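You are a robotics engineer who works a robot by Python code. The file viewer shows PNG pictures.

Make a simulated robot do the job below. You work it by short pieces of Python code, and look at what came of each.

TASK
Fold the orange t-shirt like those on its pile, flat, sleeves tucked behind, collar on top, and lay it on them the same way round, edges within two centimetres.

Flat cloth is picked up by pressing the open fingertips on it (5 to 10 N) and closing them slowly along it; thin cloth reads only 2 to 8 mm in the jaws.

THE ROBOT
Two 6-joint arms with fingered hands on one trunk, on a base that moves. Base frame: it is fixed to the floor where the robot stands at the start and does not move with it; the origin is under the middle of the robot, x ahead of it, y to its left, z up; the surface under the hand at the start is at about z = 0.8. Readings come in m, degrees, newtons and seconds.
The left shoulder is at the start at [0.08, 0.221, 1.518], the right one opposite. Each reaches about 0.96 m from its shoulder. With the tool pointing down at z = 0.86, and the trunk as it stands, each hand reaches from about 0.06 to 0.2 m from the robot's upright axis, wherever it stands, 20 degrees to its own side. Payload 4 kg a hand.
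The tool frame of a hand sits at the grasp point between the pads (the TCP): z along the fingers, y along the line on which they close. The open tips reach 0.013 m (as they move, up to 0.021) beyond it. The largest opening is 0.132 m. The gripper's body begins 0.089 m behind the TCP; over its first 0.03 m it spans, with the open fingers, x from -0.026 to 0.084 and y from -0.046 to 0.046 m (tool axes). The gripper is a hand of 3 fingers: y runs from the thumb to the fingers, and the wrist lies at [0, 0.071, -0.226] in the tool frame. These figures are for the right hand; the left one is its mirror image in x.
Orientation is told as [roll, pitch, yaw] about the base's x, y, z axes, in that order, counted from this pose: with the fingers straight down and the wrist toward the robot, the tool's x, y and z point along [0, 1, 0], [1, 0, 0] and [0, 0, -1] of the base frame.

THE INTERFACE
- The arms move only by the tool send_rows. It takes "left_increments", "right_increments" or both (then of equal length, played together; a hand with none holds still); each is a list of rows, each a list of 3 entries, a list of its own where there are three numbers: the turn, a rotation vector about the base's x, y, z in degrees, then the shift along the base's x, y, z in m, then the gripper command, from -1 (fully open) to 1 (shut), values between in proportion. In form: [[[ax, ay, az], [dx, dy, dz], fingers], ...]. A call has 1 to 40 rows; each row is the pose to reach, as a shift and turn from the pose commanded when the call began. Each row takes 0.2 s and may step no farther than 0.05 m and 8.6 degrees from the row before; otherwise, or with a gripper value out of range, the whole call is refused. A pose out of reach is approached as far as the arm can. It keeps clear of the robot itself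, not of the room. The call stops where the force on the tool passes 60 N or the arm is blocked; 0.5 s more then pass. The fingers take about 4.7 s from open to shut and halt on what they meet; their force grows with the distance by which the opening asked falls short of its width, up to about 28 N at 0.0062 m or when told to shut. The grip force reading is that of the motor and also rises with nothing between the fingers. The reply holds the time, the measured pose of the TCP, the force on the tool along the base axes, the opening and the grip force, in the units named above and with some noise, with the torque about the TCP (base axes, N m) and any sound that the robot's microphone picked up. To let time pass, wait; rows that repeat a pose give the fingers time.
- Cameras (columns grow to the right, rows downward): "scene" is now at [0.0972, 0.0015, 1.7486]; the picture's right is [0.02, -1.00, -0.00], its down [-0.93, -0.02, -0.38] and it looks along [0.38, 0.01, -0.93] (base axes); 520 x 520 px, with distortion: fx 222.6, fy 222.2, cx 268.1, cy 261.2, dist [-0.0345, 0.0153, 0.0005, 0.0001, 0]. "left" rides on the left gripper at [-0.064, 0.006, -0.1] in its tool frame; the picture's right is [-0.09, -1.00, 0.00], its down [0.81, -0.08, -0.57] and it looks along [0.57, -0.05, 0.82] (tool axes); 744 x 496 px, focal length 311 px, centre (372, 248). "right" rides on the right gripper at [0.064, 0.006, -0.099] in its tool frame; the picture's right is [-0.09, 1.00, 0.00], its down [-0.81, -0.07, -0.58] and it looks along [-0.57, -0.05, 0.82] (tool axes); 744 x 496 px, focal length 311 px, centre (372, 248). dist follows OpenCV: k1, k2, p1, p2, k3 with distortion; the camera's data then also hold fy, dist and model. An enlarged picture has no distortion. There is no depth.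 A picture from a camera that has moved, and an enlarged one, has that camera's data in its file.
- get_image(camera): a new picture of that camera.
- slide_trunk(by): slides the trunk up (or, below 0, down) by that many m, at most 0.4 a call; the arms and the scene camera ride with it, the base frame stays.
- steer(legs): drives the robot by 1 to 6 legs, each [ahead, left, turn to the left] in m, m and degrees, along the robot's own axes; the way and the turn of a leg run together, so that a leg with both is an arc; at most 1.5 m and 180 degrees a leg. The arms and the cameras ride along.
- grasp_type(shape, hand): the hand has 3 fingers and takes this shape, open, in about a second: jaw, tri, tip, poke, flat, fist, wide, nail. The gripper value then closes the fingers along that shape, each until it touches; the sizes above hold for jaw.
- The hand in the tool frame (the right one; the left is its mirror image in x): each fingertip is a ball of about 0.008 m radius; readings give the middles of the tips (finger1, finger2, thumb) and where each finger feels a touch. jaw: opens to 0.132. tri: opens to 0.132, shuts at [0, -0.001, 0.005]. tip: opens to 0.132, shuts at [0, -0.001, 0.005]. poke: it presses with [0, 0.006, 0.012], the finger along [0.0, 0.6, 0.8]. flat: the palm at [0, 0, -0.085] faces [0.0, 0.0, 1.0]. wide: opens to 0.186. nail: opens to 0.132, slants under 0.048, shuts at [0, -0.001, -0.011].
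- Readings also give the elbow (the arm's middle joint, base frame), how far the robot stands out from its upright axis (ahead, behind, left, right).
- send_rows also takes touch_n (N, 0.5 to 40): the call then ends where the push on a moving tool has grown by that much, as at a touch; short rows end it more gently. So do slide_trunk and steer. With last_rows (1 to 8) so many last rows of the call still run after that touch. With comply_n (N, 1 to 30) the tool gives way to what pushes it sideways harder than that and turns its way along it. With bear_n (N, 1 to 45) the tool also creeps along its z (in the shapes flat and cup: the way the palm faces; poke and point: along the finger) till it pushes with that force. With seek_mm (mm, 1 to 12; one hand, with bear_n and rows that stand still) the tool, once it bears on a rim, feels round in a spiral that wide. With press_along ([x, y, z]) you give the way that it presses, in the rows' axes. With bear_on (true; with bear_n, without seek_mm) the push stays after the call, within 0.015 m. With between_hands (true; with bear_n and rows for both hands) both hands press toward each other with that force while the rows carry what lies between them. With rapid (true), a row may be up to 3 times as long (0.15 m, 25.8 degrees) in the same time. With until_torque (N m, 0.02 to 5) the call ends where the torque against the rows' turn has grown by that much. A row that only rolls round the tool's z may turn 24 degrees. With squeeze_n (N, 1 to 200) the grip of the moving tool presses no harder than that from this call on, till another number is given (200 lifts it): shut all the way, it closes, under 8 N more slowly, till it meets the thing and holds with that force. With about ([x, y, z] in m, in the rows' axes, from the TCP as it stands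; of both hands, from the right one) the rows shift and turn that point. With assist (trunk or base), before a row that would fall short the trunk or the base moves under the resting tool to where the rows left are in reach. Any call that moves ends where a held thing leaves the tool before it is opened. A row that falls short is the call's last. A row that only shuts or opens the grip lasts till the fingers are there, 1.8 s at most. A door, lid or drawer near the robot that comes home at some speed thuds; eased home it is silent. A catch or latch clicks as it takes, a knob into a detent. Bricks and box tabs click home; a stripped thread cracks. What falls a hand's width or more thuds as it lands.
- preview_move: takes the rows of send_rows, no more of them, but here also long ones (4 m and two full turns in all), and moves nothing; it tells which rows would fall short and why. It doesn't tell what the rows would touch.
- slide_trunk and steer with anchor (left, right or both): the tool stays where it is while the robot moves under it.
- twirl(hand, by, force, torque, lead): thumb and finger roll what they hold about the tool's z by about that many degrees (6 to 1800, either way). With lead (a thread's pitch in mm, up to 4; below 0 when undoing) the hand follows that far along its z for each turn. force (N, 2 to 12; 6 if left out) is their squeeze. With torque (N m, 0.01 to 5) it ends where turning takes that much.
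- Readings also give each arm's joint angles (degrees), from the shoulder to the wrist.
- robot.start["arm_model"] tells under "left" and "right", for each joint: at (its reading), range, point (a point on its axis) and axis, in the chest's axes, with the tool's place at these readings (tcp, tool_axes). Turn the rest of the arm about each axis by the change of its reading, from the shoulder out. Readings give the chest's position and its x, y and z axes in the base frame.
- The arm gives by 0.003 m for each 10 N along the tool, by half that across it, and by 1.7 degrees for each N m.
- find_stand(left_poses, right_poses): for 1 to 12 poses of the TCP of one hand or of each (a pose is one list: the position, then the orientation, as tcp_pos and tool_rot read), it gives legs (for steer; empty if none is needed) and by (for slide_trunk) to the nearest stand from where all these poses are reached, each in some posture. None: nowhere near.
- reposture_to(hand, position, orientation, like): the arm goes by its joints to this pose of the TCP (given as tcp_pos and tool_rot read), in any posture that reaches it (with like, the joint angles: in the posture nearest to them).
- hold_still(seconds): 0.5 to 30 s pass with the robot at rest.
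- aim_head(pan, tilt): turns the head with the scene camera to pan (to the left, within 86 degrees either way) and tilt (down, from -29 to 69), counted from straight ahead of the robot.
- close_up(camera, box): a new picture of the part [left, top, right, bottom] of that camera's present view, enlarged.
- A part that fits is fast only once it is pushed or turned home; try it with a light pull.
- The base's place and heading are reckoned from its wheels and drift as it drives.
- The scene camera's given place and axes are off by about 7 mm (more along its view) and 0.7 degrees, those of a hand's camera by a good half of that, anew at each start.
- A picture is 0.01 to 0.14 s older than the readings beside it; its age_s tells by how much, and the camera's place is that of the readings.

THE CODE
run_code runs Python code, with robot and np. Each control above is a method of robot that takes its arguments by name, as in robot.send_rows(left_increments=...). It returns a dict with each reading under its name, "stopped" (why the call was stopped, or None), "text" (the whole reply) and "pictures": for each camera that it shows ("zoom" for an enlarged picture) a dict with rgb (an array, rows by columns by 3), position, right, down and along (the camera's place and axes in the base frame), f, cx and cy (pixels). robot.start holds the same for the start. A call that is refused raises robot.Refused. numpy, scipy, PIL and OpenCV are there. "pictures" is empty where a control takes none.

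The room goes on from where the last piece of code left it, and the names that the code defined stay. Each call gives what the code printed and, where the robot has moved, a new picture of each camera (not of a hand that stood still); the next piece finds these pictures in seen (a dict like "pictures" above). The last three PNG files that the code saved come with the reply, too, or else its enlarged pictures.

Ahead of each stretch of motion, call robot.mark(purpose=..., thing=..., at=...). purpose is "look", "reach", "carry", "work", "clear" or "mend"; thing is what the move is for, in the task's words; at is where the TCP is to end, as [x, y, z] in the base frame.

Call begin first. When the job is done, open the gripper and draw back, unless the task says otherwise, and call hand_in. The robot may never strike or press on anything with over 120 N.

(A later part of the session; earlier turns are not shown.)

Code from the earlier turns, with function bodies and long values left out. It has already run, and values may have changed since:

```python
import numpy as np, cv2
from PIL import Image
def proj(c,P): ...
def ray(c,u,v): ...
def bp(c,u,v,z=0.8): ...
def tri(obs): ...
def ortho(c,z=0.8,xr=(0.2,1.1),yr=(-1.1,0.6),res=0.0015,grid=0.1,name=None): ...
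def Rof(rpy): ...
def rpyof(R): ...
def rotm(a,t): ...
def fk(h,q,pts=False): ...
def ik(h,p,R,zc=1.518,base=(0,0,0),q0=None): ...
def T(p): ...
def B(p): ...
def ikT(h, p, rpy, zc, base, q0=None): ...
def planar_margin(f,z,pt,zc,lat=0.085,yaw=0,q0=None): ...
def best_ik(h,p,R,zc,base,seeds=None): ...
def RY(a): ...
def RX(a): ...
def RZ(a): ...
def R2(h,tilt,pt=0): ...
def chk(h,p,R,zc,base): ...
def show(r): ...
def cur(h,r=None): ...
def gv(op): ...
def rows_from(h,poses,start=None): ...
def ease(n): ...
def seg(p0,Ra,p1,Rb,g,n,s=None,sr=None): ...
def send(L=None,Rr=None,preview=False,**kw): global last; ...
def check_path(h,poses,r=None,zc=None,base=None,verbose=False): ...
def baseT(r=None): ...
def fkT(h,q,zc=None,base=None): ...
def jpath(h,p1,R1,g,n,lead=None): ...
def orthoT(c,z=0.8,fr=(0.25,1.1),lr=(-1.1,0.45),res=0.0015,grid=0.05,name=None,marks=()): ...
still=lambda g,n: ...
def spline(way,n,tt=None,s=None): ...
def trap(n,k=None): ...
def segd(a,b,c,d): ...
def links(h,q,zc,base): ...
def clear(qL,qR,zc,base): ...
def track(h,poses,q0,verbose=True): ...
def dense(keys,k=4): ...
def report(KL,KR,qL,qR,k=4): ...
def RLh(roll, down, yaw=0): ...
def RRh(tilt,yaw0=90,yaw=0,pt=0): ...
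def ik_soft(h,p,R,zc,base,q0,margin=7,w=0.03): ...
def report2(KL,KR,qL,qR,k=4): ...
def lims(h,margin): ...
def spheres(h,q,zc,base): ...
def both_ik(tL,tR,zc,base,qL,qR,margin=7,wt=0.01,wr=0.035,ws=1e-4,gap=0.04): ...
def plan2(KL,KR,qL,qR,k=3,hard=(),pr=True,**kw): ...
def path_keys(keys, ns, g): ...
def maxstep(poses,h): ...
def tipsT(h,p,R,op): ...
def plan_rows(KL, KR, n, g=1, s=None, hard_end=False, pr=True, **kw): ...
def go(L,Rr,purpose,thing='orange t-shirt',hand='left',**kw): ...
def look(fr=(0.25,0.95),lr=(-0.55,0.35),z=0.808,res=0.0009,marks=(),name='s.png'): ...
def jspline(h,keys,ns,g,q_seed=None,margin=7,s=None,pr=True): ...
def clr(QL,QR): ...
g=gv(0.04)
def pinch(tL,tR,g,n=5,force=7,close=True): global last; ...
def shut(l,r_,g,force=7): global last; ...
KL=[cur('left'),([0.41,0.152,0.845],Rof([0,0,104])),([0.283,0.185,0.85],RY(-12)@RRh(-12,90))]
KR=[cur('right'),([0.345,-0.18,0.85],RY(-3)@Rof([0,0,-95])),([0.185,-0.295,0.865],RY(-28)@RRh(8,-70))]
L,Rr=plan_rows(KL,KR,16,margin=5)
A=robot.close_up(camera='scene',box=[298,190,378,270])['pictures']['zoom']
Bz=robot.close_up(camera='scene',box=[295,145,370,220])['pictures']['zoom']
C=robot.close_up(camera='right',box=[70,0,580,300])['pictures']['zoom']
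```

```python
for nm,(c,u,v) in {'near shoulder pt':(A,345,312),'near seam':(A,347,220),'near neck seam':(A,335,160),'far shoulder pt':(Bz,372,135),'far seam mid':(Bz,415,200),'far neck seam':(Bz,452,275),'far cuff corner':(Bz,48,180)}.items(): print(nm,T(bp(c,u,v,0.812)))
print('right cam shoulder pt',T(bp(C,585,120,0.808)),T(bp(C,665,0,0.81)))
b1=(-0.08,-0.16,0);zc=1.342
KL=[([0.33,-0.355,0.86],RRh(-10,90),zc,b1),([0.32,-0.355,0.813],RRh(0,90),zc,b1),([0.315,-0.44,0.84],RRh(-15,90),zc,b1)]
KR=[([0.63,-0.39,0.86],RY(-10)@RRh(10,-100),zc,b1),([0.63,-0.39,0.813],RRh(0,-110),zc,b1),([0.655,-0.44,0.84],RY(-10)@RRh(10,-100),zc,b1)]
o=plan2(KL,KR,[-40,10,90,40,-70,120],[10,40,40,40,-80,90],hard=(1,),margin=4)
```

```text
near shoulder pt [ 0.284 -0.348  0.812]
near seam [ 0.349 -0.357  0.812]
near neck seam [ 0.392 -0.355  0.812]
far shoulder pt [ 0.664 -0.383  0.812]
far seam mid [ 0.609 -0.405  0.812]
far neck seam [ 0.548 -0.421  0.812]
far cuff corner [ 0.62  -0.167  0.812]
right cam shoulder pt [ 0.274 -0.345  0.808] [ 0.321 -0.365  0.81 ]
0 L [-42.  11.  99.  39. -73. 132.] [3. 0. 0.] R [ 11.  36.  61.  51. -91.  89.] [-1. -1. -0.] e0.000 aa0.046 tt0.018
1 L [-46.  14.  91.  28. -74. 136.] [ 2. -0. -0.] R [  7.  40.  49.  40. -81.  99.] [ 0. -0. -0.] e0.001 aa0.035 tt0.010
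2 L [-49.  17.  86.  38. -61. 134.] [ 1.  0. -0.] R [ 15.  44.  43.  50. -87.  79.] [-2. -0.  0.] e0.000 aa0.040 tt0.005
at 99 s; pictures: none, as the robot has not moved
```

```python
g=gv(0.04)
pL,RL=cur('left');pR,RR=cur('right')
L0=[(pL+[0.012*min(i+1,3)/3,0,-0.012*min(i+1,3)/3],RL,1 if i<1 else g) for i in range(7)];R0_=[(pR,RR,1 if i<1 else g) for i in range(7)]
L,QL=jspline('left',[([0.29,0.18,0.89],RY(-12)@RRh(-20,90)),([0.24,-0.08,0.90],RY(-8)@RRh(-18,90))],[4,14],g)
Rr,QR=jspline('right',[([0.21,-0.30,0.91],RY(-35)@RRh(20,-75)),([0.47,-0.17,0.90],RY(-12)@RRh(14,-100))],[4,14],g)
off=L0[-1][0]-pL
L=[(p+off*max(0,1-(i+1)/4),R,gg) for i,(p,R,gg) in enumerate(L)]
print(clr(QL,QR),min(p[2] for p,_,_ in Rr))
if go(L0+L,R0_+Rr,'clear'):
    robot.mark(purpose='reach',thing='orange t-shirt',at=B([0.39,-0.30,0.90]).tolist())
    last=robot.steer(legs=[[0.15,-0.225,-0.4]]);show(last)
    ZS=look(fr=(0.2,0.85),lr=(-0.6,0.3))
```

```text
left [  19.    7.  105.   65. -108.   91.] e0.0001 a3
left [-20.   4. 112.  51. -86. 116.] e0.0000 a0
right [  35.  -15.  128.   63. -108.   52.] e0.0003 a14
right [  4.  31.  74.  54. -88.  98.] e0.0000 a0
aa0.144 tt-0.013 zmin0.874 0.8656701513310876
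step too big right 0.053 8.2
at 99 s; pictures: none, as the robot has not moved
```

```python
L,QL=jspline('left',[([0.29,0.18,0.89],RY(-12)@RRh(-20,90)),([0.24,-0.08,0.90],RY(-8)@RRh(-18,90))],[5,17],g)
Rr,QR=jspline('right',[([0.25,-0.27,0.90],RY(-22)@RRh(18,-85)),([0.47,-0.17,0.90],RY(-12)@RRh(14,-100))],[7,15],g)
L=[(p+off*max(0,1-(i+1)/4),R,gg) for i,(p,R,gg) in enumerate(L)]
print(clr(QL,QR),min(p[2] for p,_,_ in Rr))
if go(L0+L,R0_+Rr,'clear'):
    robot.mark(purpose='reach',thing='orange t-shirt',at=B([0.39,-0.30,0.90]).tolist())
    last=robot.steer(legs=[[0.15,-0.225,-0.4]]);show(last)
    ZS=look(fr=(0.2,0.85),lr=(-0.6,0.3))
```

```text
left [  19.    7.  105.   65. -108.   91.] e0.0001 a3
left [-20.   4. 112.  51. -86. 116.] e0.0000 a0
right [  25.   -4.  119.   64. -108.   78.] e0.0001 a7
right [  4.  31.  74.  54. -88.  98.] e0.0000 a0
aa0.144 tt-0.002 zmin0.873 0.8638145571105873
left T [ 0.24  -0.08   0.899] rpyT [-8.2 18.  87.1] F [-3.1 -1.7  0.1] open 0.041 g 0.1 q [-19.   3. 114.  52. -86. 116.]
right T [ 0.47  -0.171  0.899] rpyT [  9.6  15.5 -97.3] F [ 0.4 -1.  -1.1] open 0.0402 g 0.1 q [  4.  30.  76.  54. -89.  99.]
base T [-0.23  -0.036] 0.4 chest z 1.3419 t 105.3 stopped None
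left T [ 0.39  -0.312  0.9  ] rpyT [-8.2 18.1 86.6] F [-2.8 -2.4  0.1] open 0.041 g 0.0 q [-19.   3. 114.  52. -86. 116.]
right T [ 0.619 -0.404  0.9  ] rpyT [  9.7  15.5 -97.7] F [ 0.4 -0.6 -0.5] open 0.0402 g 0.1 q [  4.  30.  77.  54. -89.  99.]
base T [-0.074 -0.267] -0.4 chest z 1.3419 t 108.0 stopped None
at 108 s; pictures: scene, right, left, s.png
```

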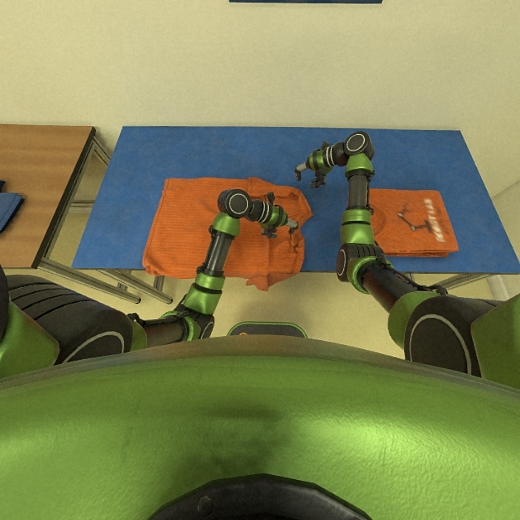

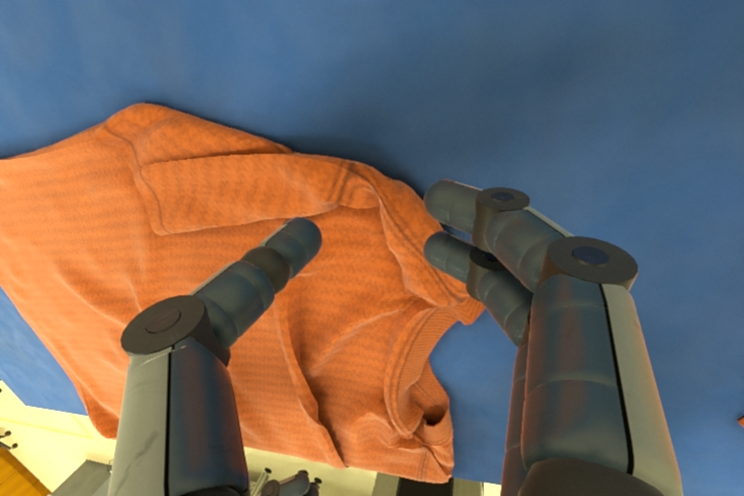

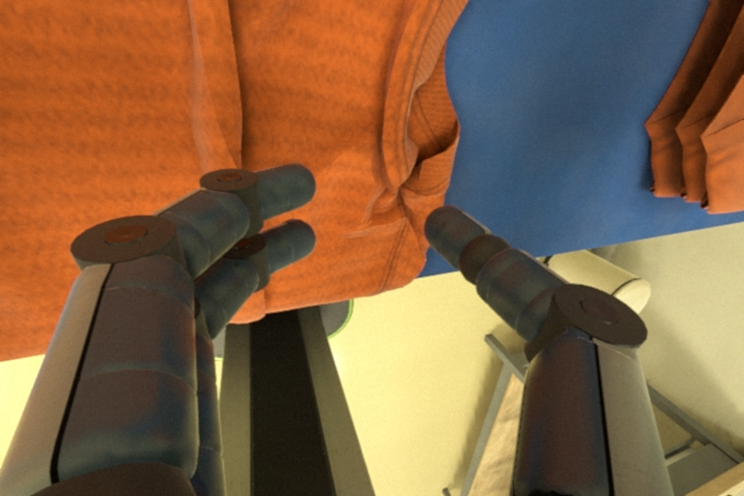

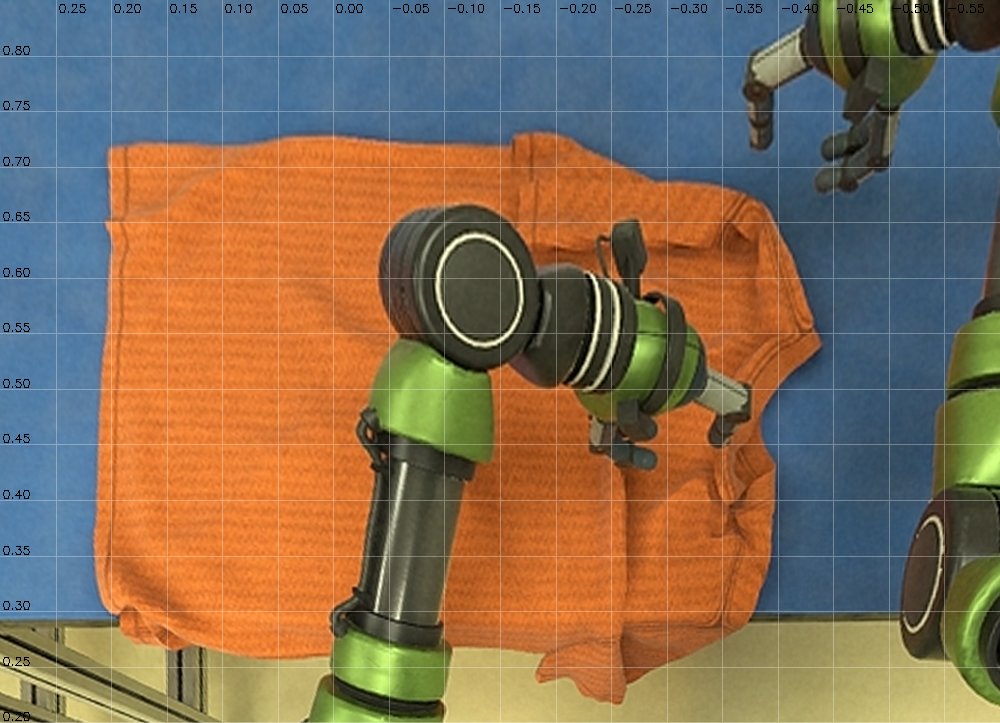

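```python
S7=dict(seen)
mk=tipsT('left',[0.322,-0.358,0.815],Rof([0,0,90]),0.04)+tipsT('right',[0.615,-0.385,0.815],RRh(0,-70),0.04)
a=orthoT(seen['left'],0.812,(0.25,0.50),(-0.48,-0.24),0.0005,marks=mk)
b=orthoT(seen['right'],0.815,(0.47,0.72),(-0.48,-0.24),0.0005,marks=mk)
Image.fromarray(np.hstack([a,b])).save('s.png')
z=robot.close_up(camera='left',box=[330,60,510,300]);Image.fromarray(z['pictures']['zoom']['rgb']).save('z1.png')
z=robot.close_up(camera='right',box=[300,130,500,340]);Image.fromarray(z['pictures']['zoom']['rgb']).save('z2.png')
```

```text
at 108 s; pictures: s.png, z1.png, z2.png
```

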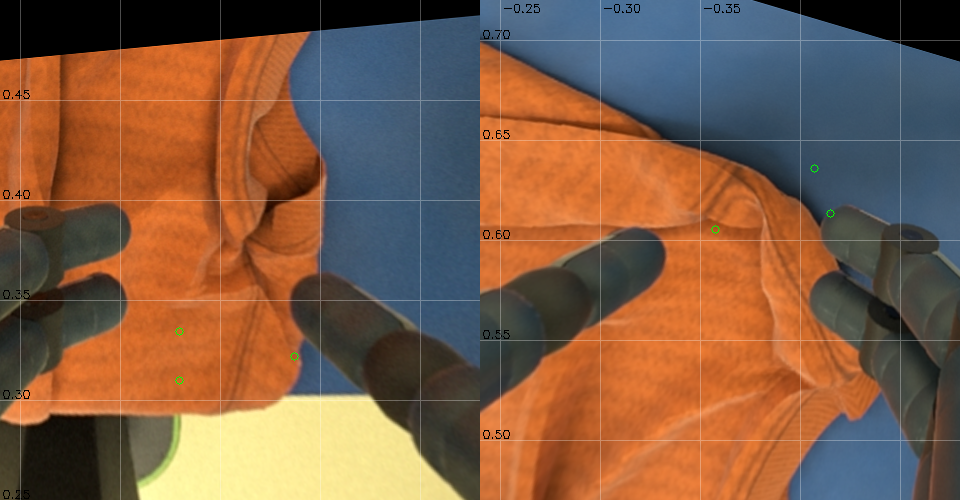

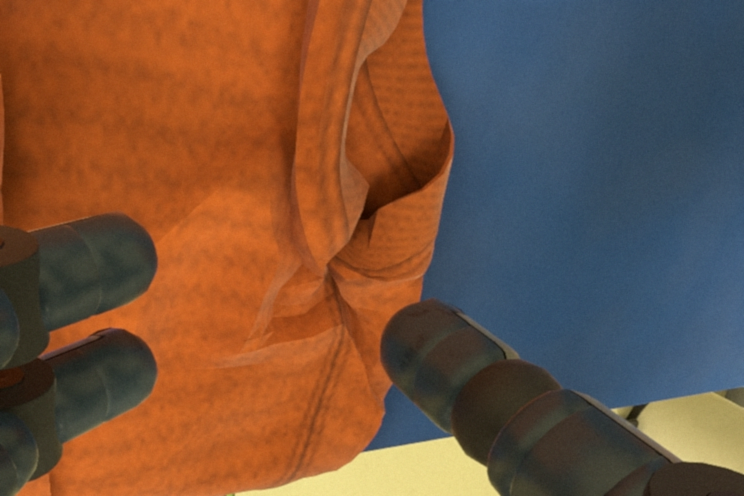

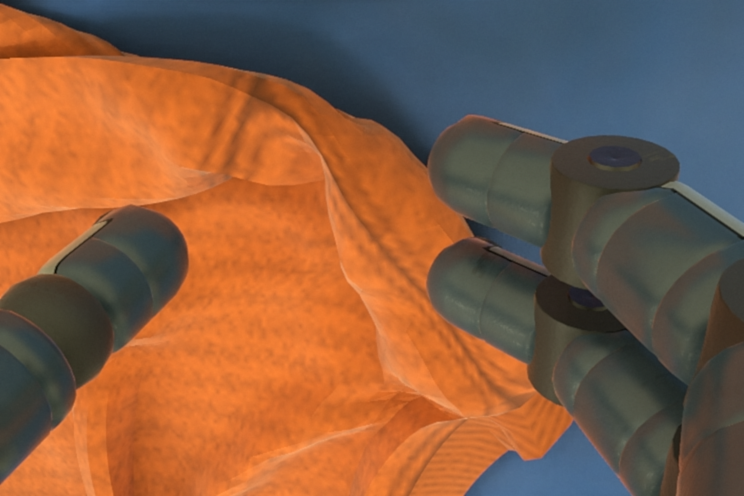

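```python
KL=[cur('left'),([0.335,-0.357,0.86],RRh(-6,90)),([0.325,-0.361,0.824],RRh(0,88))]
KR=[cur('right'),([0.598,-0.394,0.86],RRh(4,-88)),([0.594,-0.393,0.823],RRh(0,-82))]
L,Rr=plan_rows(KL,KR,10,g=(g,gv(0.046)),hard_end=True,margin=4)
if go(L,Rr,'reach'):
    last=robot.send_rows(left_increments=still(g,6),right_increments=still(gv(0.046),6),bear_n=7);show(last)
```

```text
e0.0000 aa0.055 tt0.024 zmin0.848 dev [1. 0. 0.] [0. 0. 0.] end [-37.   5. 105.  32. -85. 129.] [ -3.  38.  56.  40. -96.  88.] (np.float64(0.016), np.float64(3.0)) (np.float64(0.013), np.float64(3.4))
left T [ 0.326 -0.362  0.824] rpyT [ 0.   0.1 88.1] F [-1.8 -1.3  0.4] open 0.041 g 0.0 q [-37.   4. 105.  32. -84. 130.]
right T [ 0.594 -0.394  0.823] rpyT [ -0.2   0.1 -81.9] F [0.2 0.4 0.1] open 0.0452 g 0.0 q [ -3.  37.  58.  40. -97.  88.]
base T [-0.074 -0.267] -0.4 chest z 1.3419 t 110.5 stopped None
left T [ 0.325 -0.361  0.816] rpyT [-0.2 -0.1 88.1] F [-1.4  0.4  8. ] open 0.0413 g 0.1 q [-37.   4. 104.  32. -83. 129.]
right T [ 0.594 -0.393  0.815] rpyT [ -0.1   0.4 -81.8] F [-0.7 -0.8  8.3] open 0.0452 g 0.0 q [ -3.  37.  55.  40. -96.  87.]
base T [-0.074 -0.267] -0.4 chest z 1.342 t 112.4 stopped None
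at 112 s; pictures: scene, right, left
```

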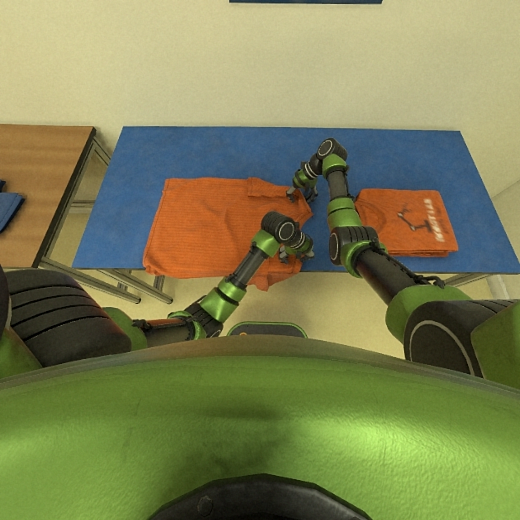

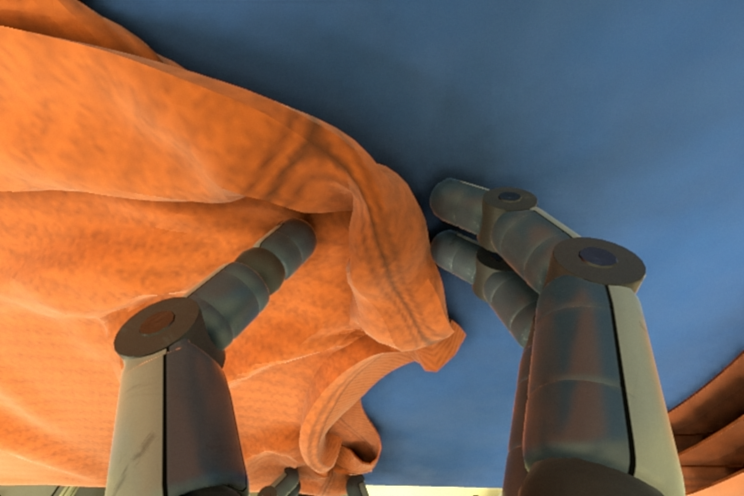

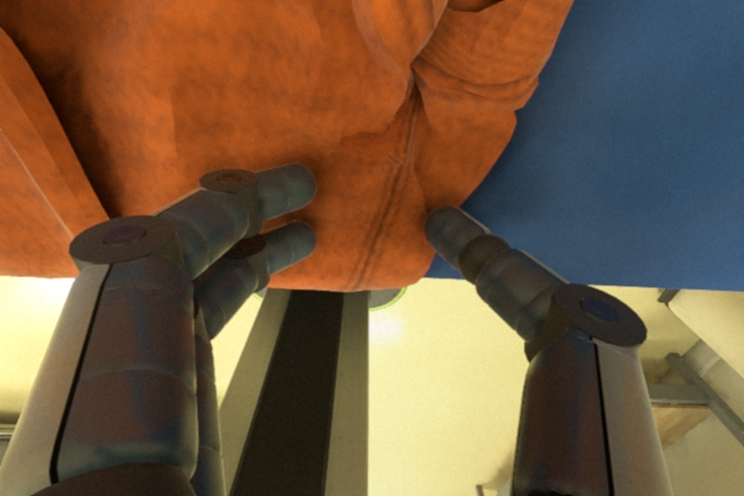

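```python
robot.mark(purpose='work',thing='orange t-shirt',at=last['left_tcp_pos'])
last=robot.send_rows(left_increments=still(list(np.linspace(g,1,8)[1:])+[1],0),right_increments=still(list(np.linspace(gv(0.046),1,8)[1:])+[1],0),bear_n=7);show(last)
if min(last['left_opening'],last['right_opening'])>0.004:
    KL=[cur('left'),([0.328,-0.372,0.85],RRh(-3,88)),([0.352,-0.45,0.85],RRh(0,100))]
    KR=[cur('right'),([0.605,-0.40,0.85],RY(-3)@RRh(5,-85)),([0.668,-0.45,0.85],RY(-8)@RRh(12,-100))]
    L,Rr=plan_rows(KL,KR,12,margin=4)
    if go(L,Rr,'work'): ZS=look(fr=(0.2,0.85),lr=(-0.6,0.3))
```

```text
left T [ 0.325 -0.361  0.813] rpyT [-0.1  0.1 88.1] F [-1.4 -0.5  5.2] open 0.0094 g 27.7 q [-37.   4. 104.  32. -83. 129.]
right T [ 0.595 -0.393  0.812] rpyT [  0.    0.1 -81.9] F [0.7 1.1 5. ] open 0.0078 g 27.8 q [ -3.  37.  55.  40. -95.  87.]
base T [-0.074 -0.267] -0.3 chest z 1.3419 t 117.0 stopped None
e0.0000 aa0.040 tt0.016 zmin0.841 dev [4. 0. 0.] [1. 0. 0.] end [-44.  14.  96.  25. -74. 145.] [  7.  44.  43.  54. -84.  85.] (np.float64(0.015), np.float64(2.0)) (np.float64(0.015), np.float64(2.8))
left T [ 0.353 -0.45   0.847] rpyT [ -0.1   3.5 100.1] F [ 0.7 -1.2 -0.6] open 0.0086 g 27.9 q [-44.  13.  97.  24. -74. 145.]
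right T [ 0.668 -0.452  0.847] rpyT [  6.   13.8 -98.4] F [-3.2 -0.1 -1.2] open 0.0074 g 28.1 q [  7.  43.  46.  54. -84.  86.]
base T [-0.074 -0.267] -0.4 chest z 1.3419 t 120.0 stopped None
at 120 s; pictures: scene, right, left, s.png
```

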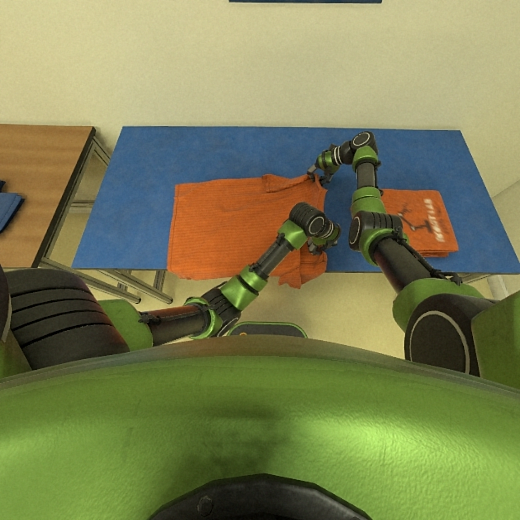

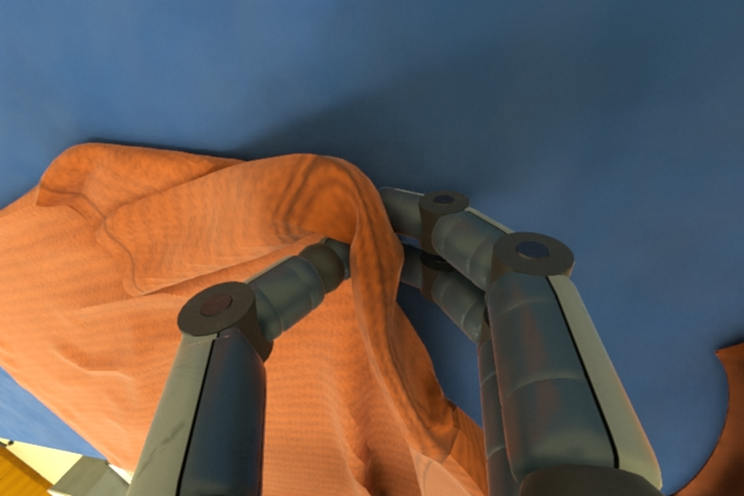

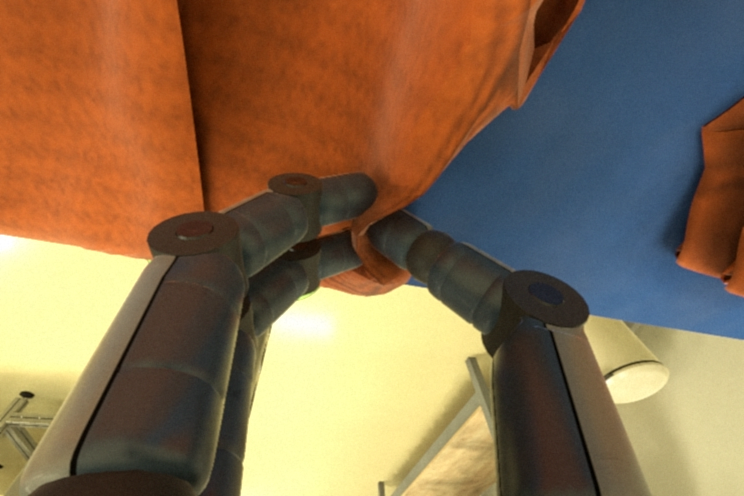

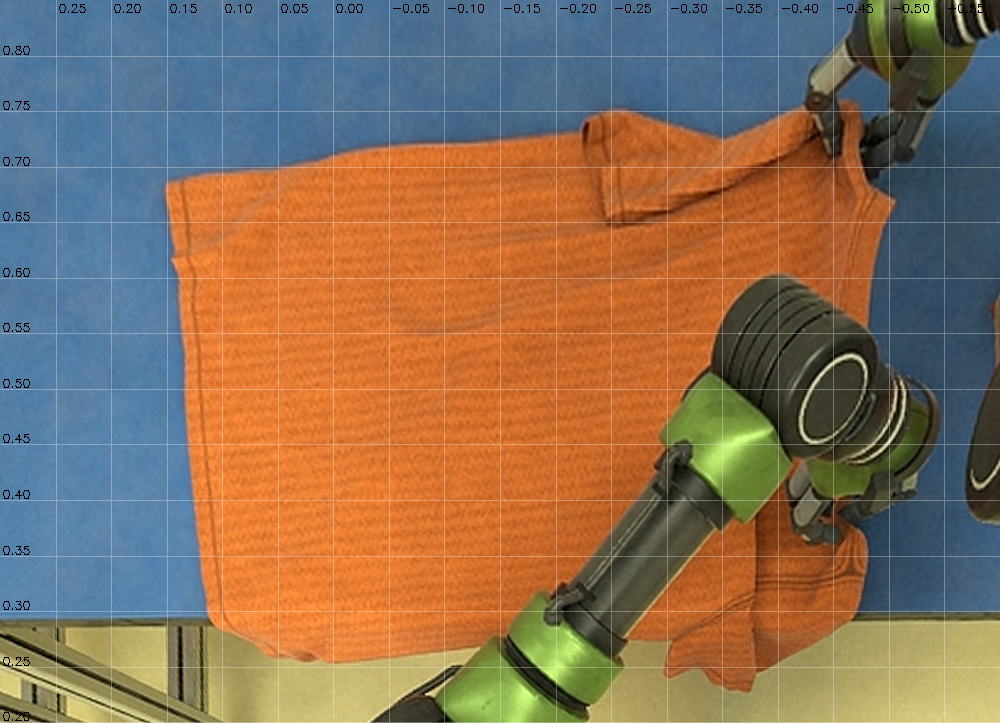

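```python
KL=[cur('left'),([0.358,-0.41,0.92],RRh(-15,95)),([0.36,-0.39,0.99],RY(-8)@RRh(-30,92))]
KR=[cur('right'),([0.665,-0.39,0.92],RY(-12)@RRh(28,-98)),([0.665,-0.365,0.99],RY(-15)@RRh(42,-96))]
L,Rr=plan_rows(KL,KR,9,margin=4)
if go(L,Rr,'work'):
    robot.close_up(camera='scene',box=[250,130,380,300])
```

```text
e0.0000 aa0.042 tt0.017 zmin0.874 dev [2. 0. 0.] [1. 0. 0.] end [-27.   6. 121.  53. -80. 130.] [  7.  43.  55.  83. -92.  87.] (np.float64(0.022), np.float64(5.1)) (np.float64(0.024), np.float64(4.3))
left T [ 0.359 -0.389  0.99 ] rpyT [-7.9 28.1 88. ] F [-2.  -2.6 -0.6] open 0.0086 g 27.8 q [-28.   6. 122.  53. -80. 130.]
right T [ 0.665 -0.364  0.99 ] rpyT [ 14.6  41.3 -84.7] F [-1.9 -1.5 -3. ] open 0.0074 g 28.1 q [  7.  42.  57.  83. -92.  88.]
base T [-0.074 -0.267] -0.4 chest z 1.3419 t 123.1 stopped None
at 123 s; pictures: scene, right, left, 140_zoom.png
```

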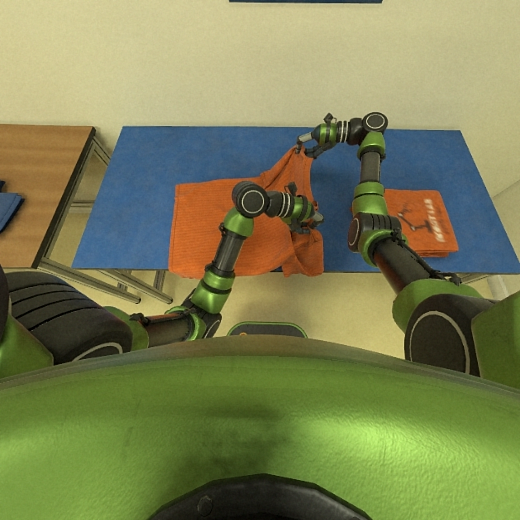

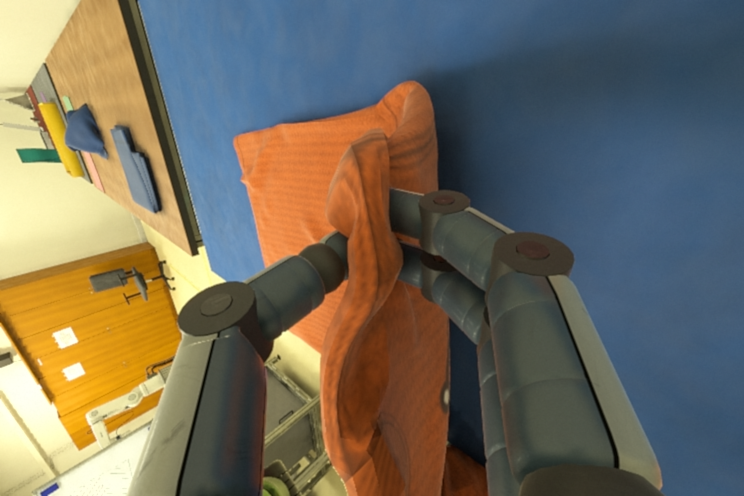

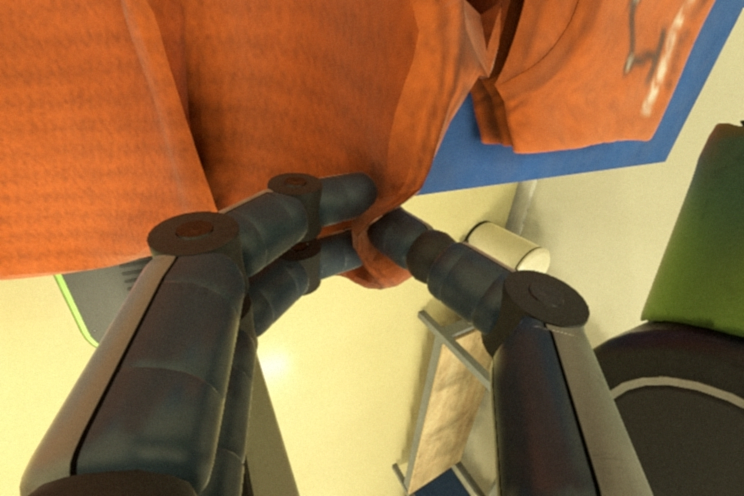

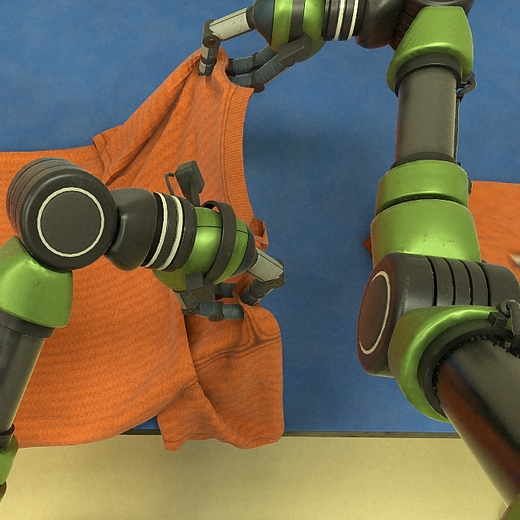

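```python
robot.close_up(camera='scene',box=[268,215,338,285])
robot.close_up(camera='left',box=[60,0,480,280])
robot.close_up(camera='right',box=[300,300,594,496])
```

```text
at 123 s; pictures: 142_zoom.png, 143_zoom.png, 144_zoom.png
```

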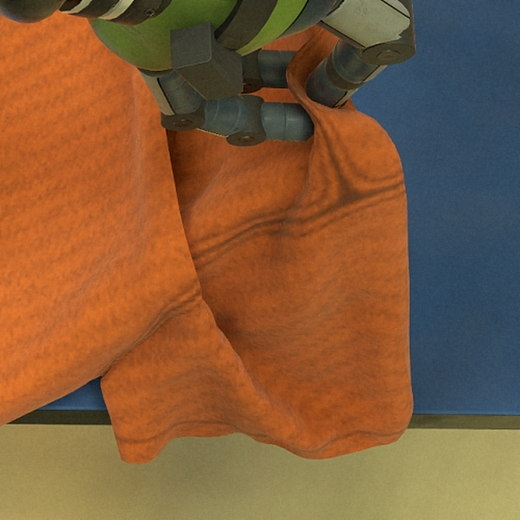

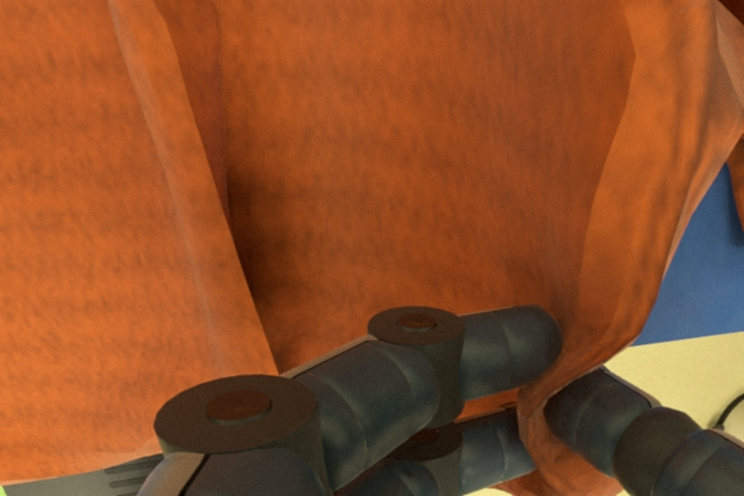

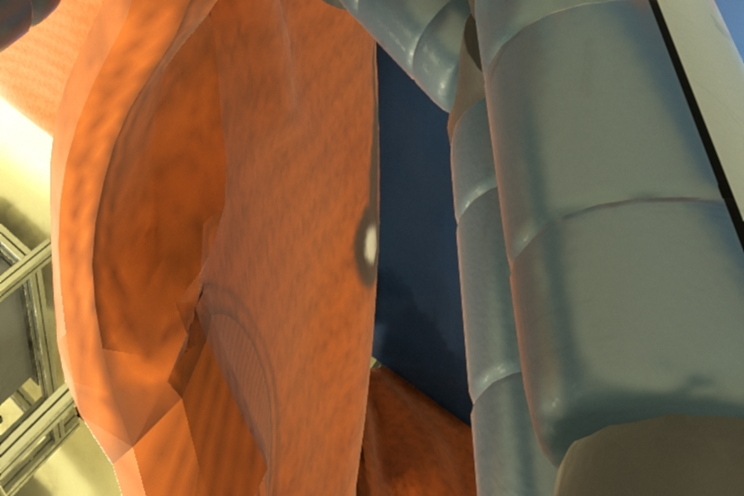

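```python
KL=[cur('left'),([0.37,-0.34,1.10],RY(-12)@RRh(-45,92))]
KR=[cur('right'),([0.672,-0.305,1.09],RY(-15)@RRh(52,-96))]
L,Rr=plan_rows(KL,KR,7,margin=4)
if go(L,Rr,'work'):
    robot.close_up(camera='scene',box=[230,150,370,290])
```

```text
e0.0000 aa0.088 tt0.038 zmin0.924 dev [2. 0. 0.] [0. 0. 0.] end [-14.   9. 130.  74. -83. 130.] [  3.  47.  58.  93. -89.  95.] (np.float64(0.022), np.float64(3.1)) (np.float64(0.022), np.float64(2.0))
left T [ 0.37 -0.34  1.1 ] rpyT [-14.7  43.5  80.9] F [-3.1 -3.2 -0.3] open 0.0086 g 27.9 q [-14.   9. 130.  74. -84. 130.]
right T [ 0.673 -0.305  1.091] rpyT [ 16.2  51.8 -80.9] F [-2.  -2.2 -4.2] open 0.0074 g 27.7 q [  3.  47.  60.  93. -89.  96.]
base T [-0.074 -0.267] -0.4 chest z 1.3419 t 125.1 stopped None
at 125 s; pictures: scene, right, left, 147_zoom.png
```

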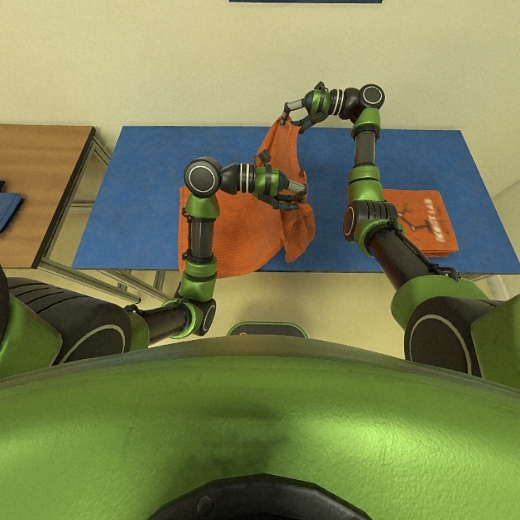

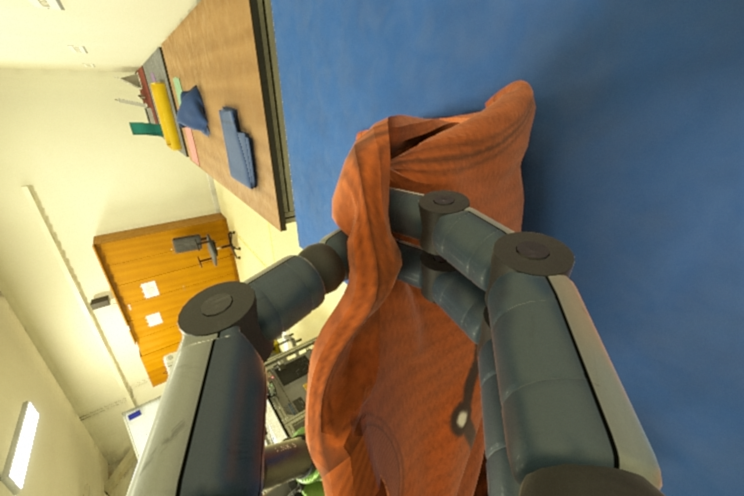

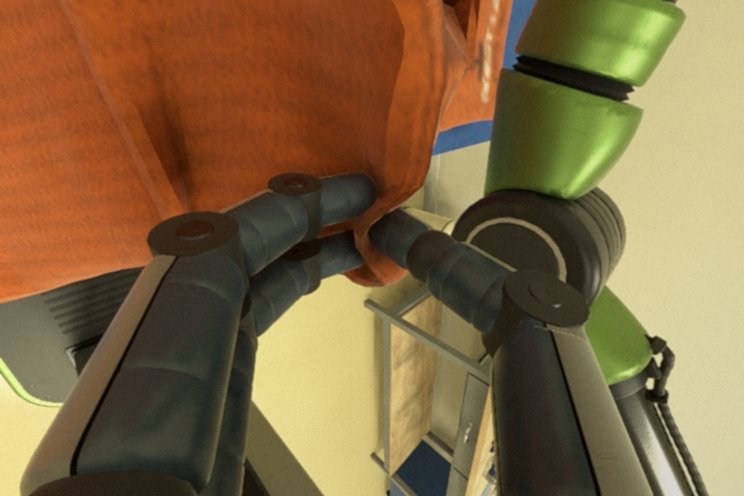

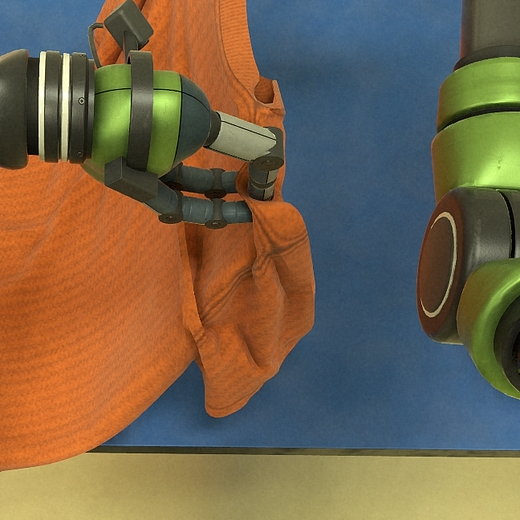

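```python
robot.close_up(camera='right',box=[290,356,500,496])
robot.close_up(camera='left',box=[360,0,540,120])
robot.close_up(camera='scene',box=[270,140,330,200])
```

```text
at 128 s; pictures: 149_zoom.png, 150_zoom.png, 151_zoom.png
```

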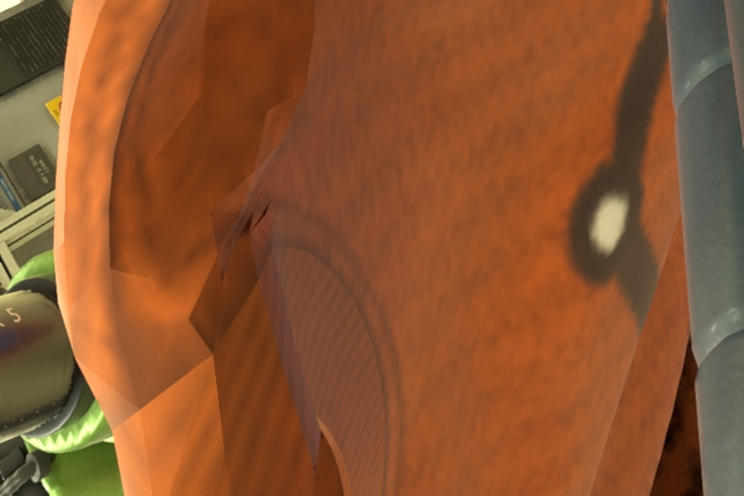

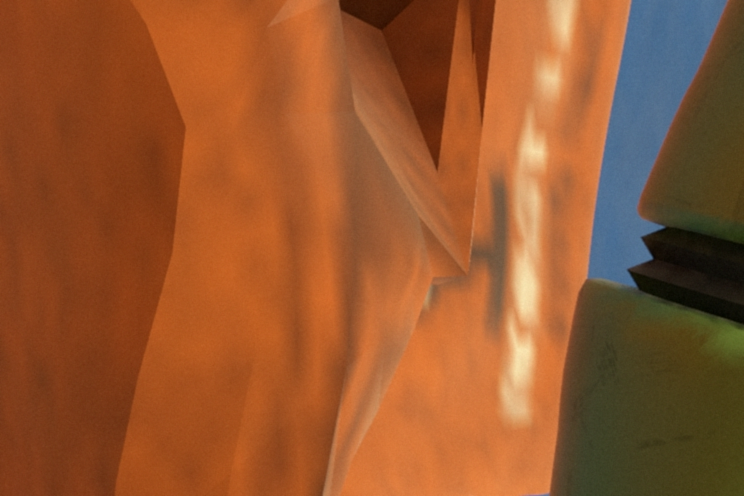

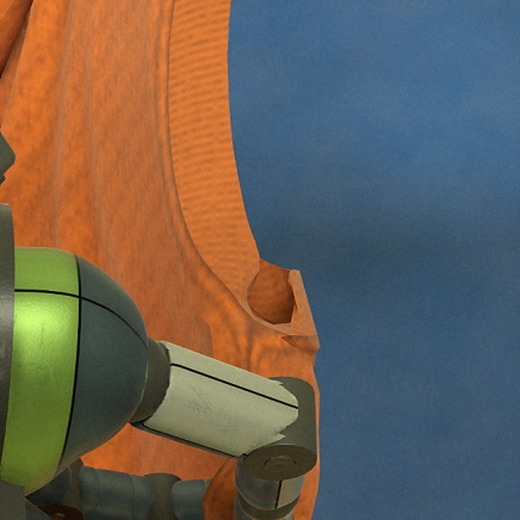

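```python
KL=[cur('left'),([0.368,-0.44,0.97],RY(-6)@RRh(-25,94)),([0.366,-0.525,0.85],RRh(-5,100))]
KR=[cur('right'),([0.672,-0.41,0.965],RY(-14)@RRh(40,-98)),([0.672,-0.495,0.842],RY(-10)@RRh(25,-100))]
L,Rr=plan_rows(KL,KR,15,margin=4)
if go(L,Rr,'work'): ZS=look(fr=(0.2,0.85),lr=(-0.65,0.25))
```

```text
e0.0001 aa0.043 tt0.018 zmin0.861 dev [2. 0. 0.] [4. 1. 0.] end [-48.  23.  83.  25. -67. 147.] [ 13.  53.  22.  63. -84.  69.] (np.float64(0.025), np.float64(3.7)) (np.float64(0.025), np.float64(3.4))
left T [ 0.365 -0.525  0.85 ] rpyT [  0.5   6.  100.2] F [-0.2 -0.8  0.4] open 0.0086 g 28.3 q [-48.  22.  85.  24. -67. 147.]
right T [ 0.672 -0.496  0.841] rpyT [  7.   22.  -96.6] F [-0.8 -0.8 -1.3] open 0.0074 g 27.9 q [ 14.  49.  30.  63. -86.  72.]
base T [-0.074 -0.267] -0.4 chest z 1.3419 t 131.5 stopped None
at 132 s; pictures: scene, right, left, s.png
```

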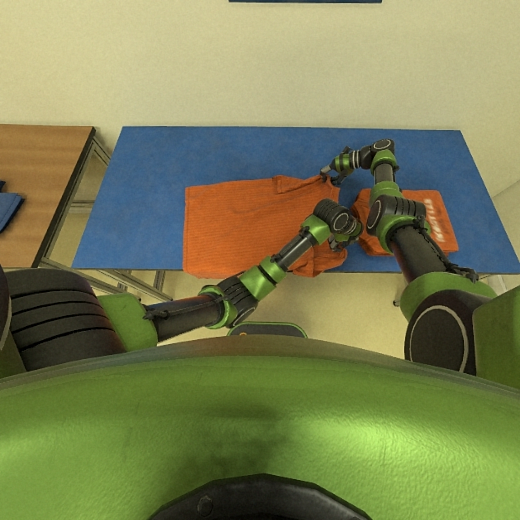

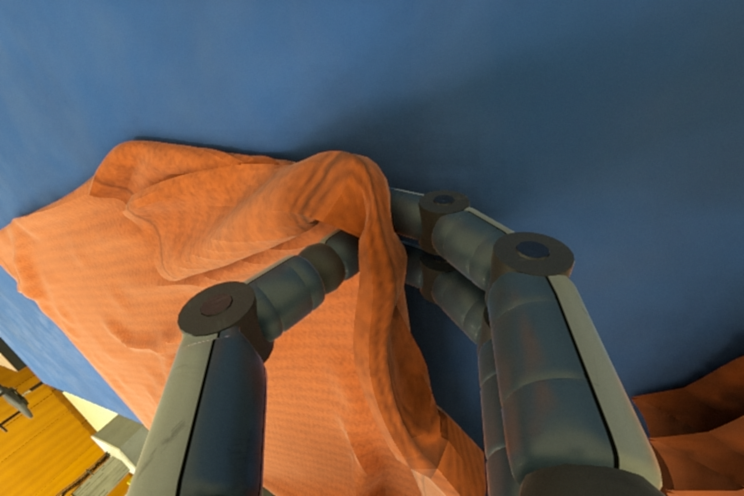

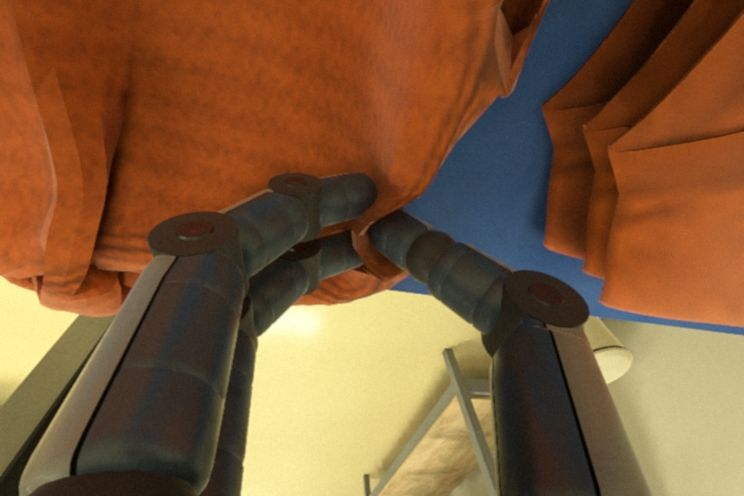

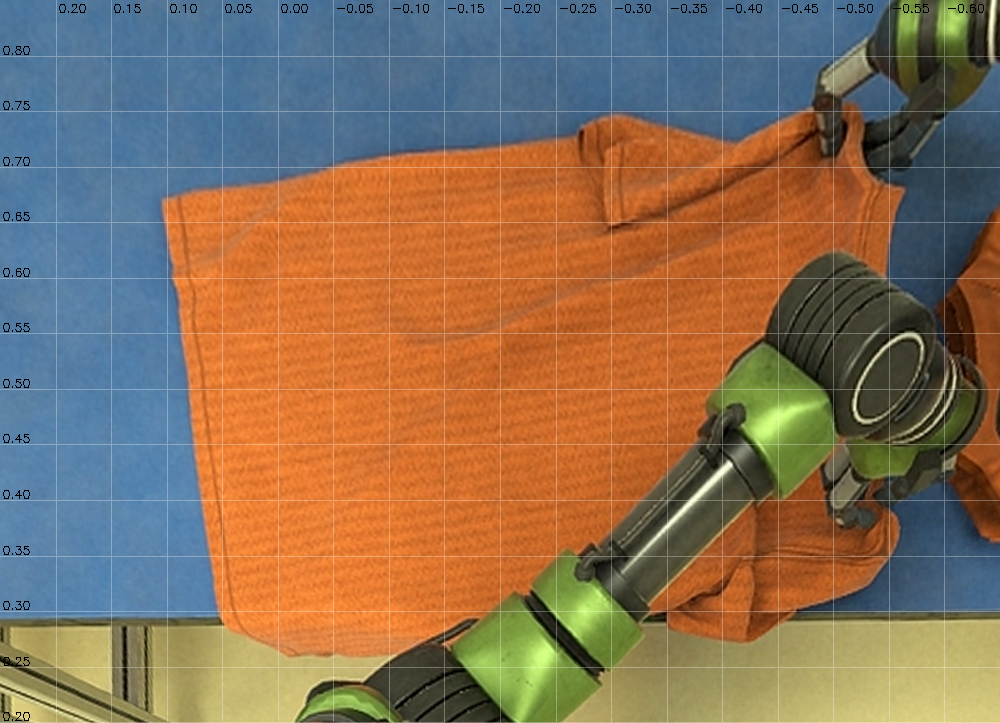

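```python
g=gv(0.04)
pL,RL=cur('left');pR,RR=cur('right')
L0=[(pL+[0,0,-0.014*min(i+1,3)/3],RL,1 if i<1 else g) for i in range(7)]
R0_=[(pR+[0,0,-0.006*min(i+1,3)/3],RR,1 if i<1 else g) for i in range(7)]
L0+=[(pL+[0,0.002*i,-0.014+0.015*i],RL,g) for i in (1,2,3,4)]
R0_+=[(pR+[-0.001*i,-0.012*i,-0.006+0.0015*i*i],RY(-1.5*i)@RX(2*i)@RR,g) for i in (1,2,3,4)]
if go(L0,R0_,'clear'):
    L,QL=jspline('left',[([0.45,-0.28,0.96],RY(-5)@RRh(-25,92)),([0.58,0.03,0.91],RY(-15)@RRh(-22,90))],[9,13],g)
    Rr,QR=jspline('right',[([0.66,-0.49,0.92],RY(-15)@RRh(38,-98)),([0.57,-0.42,0.92],RY(-8)@RRh(25,-92))],[9,13],g)
    print(clr(QL,QR))
    if go(L,Rr,'reach'):
        robot.mark(purpose='reach',thing='orange t-shirt',at=B([0.67,0.13,0.91]).tolist())
        last=robot.steer(legs=[[0.09,0.10,0.4]]);show(last)
        ZS=look(fr=(0.2,0.85),lr=(-0.65,0.25))
```

```text
left T [ 0.365 -0.518  0.896] rpyT [  0.6   6.  100.3] F [-2.4 -2.  -0.5] open 0.039 g 0.1 q [-48.  23.  91.  24. -74. 150.]
right T [ 0.669 -0.544  0.859] rpyT [ 12.6  30.5 -94.1] F [ 0.1 -1.2 -2.4] open 0.041 g 0.2 q [ 20.  52.  22.  70. -91.  62.]
base T [-0.074 -0.267] -0.4 chest z 1.3419 t 134.7 stopped None
left [-10.  13. 109.  62. -92. 120.] e0.0000 a0
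left [  24.   31.   73.   66. -108.   79.] e0.0000 a2
right [ 17.  50.  33.  78. -98.  71.] e0.0000 a0
right [   9.   28.   78.   68. -101.   96.] e0.0000 a0
aa0.062 tt0.021 zmin0.877
left T [0.581 0.032 0.91 ] rpyT [-16.5  20.9  85.5] F [-3.5 -3.  -0.4] open 0.039 g 0.0 q [  24.   31.   74.   66. -109.   80.]
right T [ 0.568 -0.418  0.921] rpyT [  7.9  25.2 -88.2] F [ 0.4 -1.4 -1.2] open 0.041 g 0.0 q [   9.   27.   81.   68. -102.   97.]
base T [-0.074 -0.267] -0.4 chest z 1.3419 t 139.8 stopped None
left T [0.67  0.137 0.909] rpyT [-16.7  21.2  85.7] F [-3.4 -3.  -0.1] open 0.039 g 0.0 q [  24.   31.   74.   66. -109.   79.]
right T [ 0.66  -0.314  0.921] rpyT [  7.9  25.2 -87.8] F [ 0.4 -1.2 -1.5] open 0.041 g 0.0 q [   9.   27.   81.   68. -102.   97.]
base T [ 0.017 -0.166] -0.1 chest z 1.3419 t 142.0 stopped None
at 142 s; pictures: scene, right, left, s.png
```

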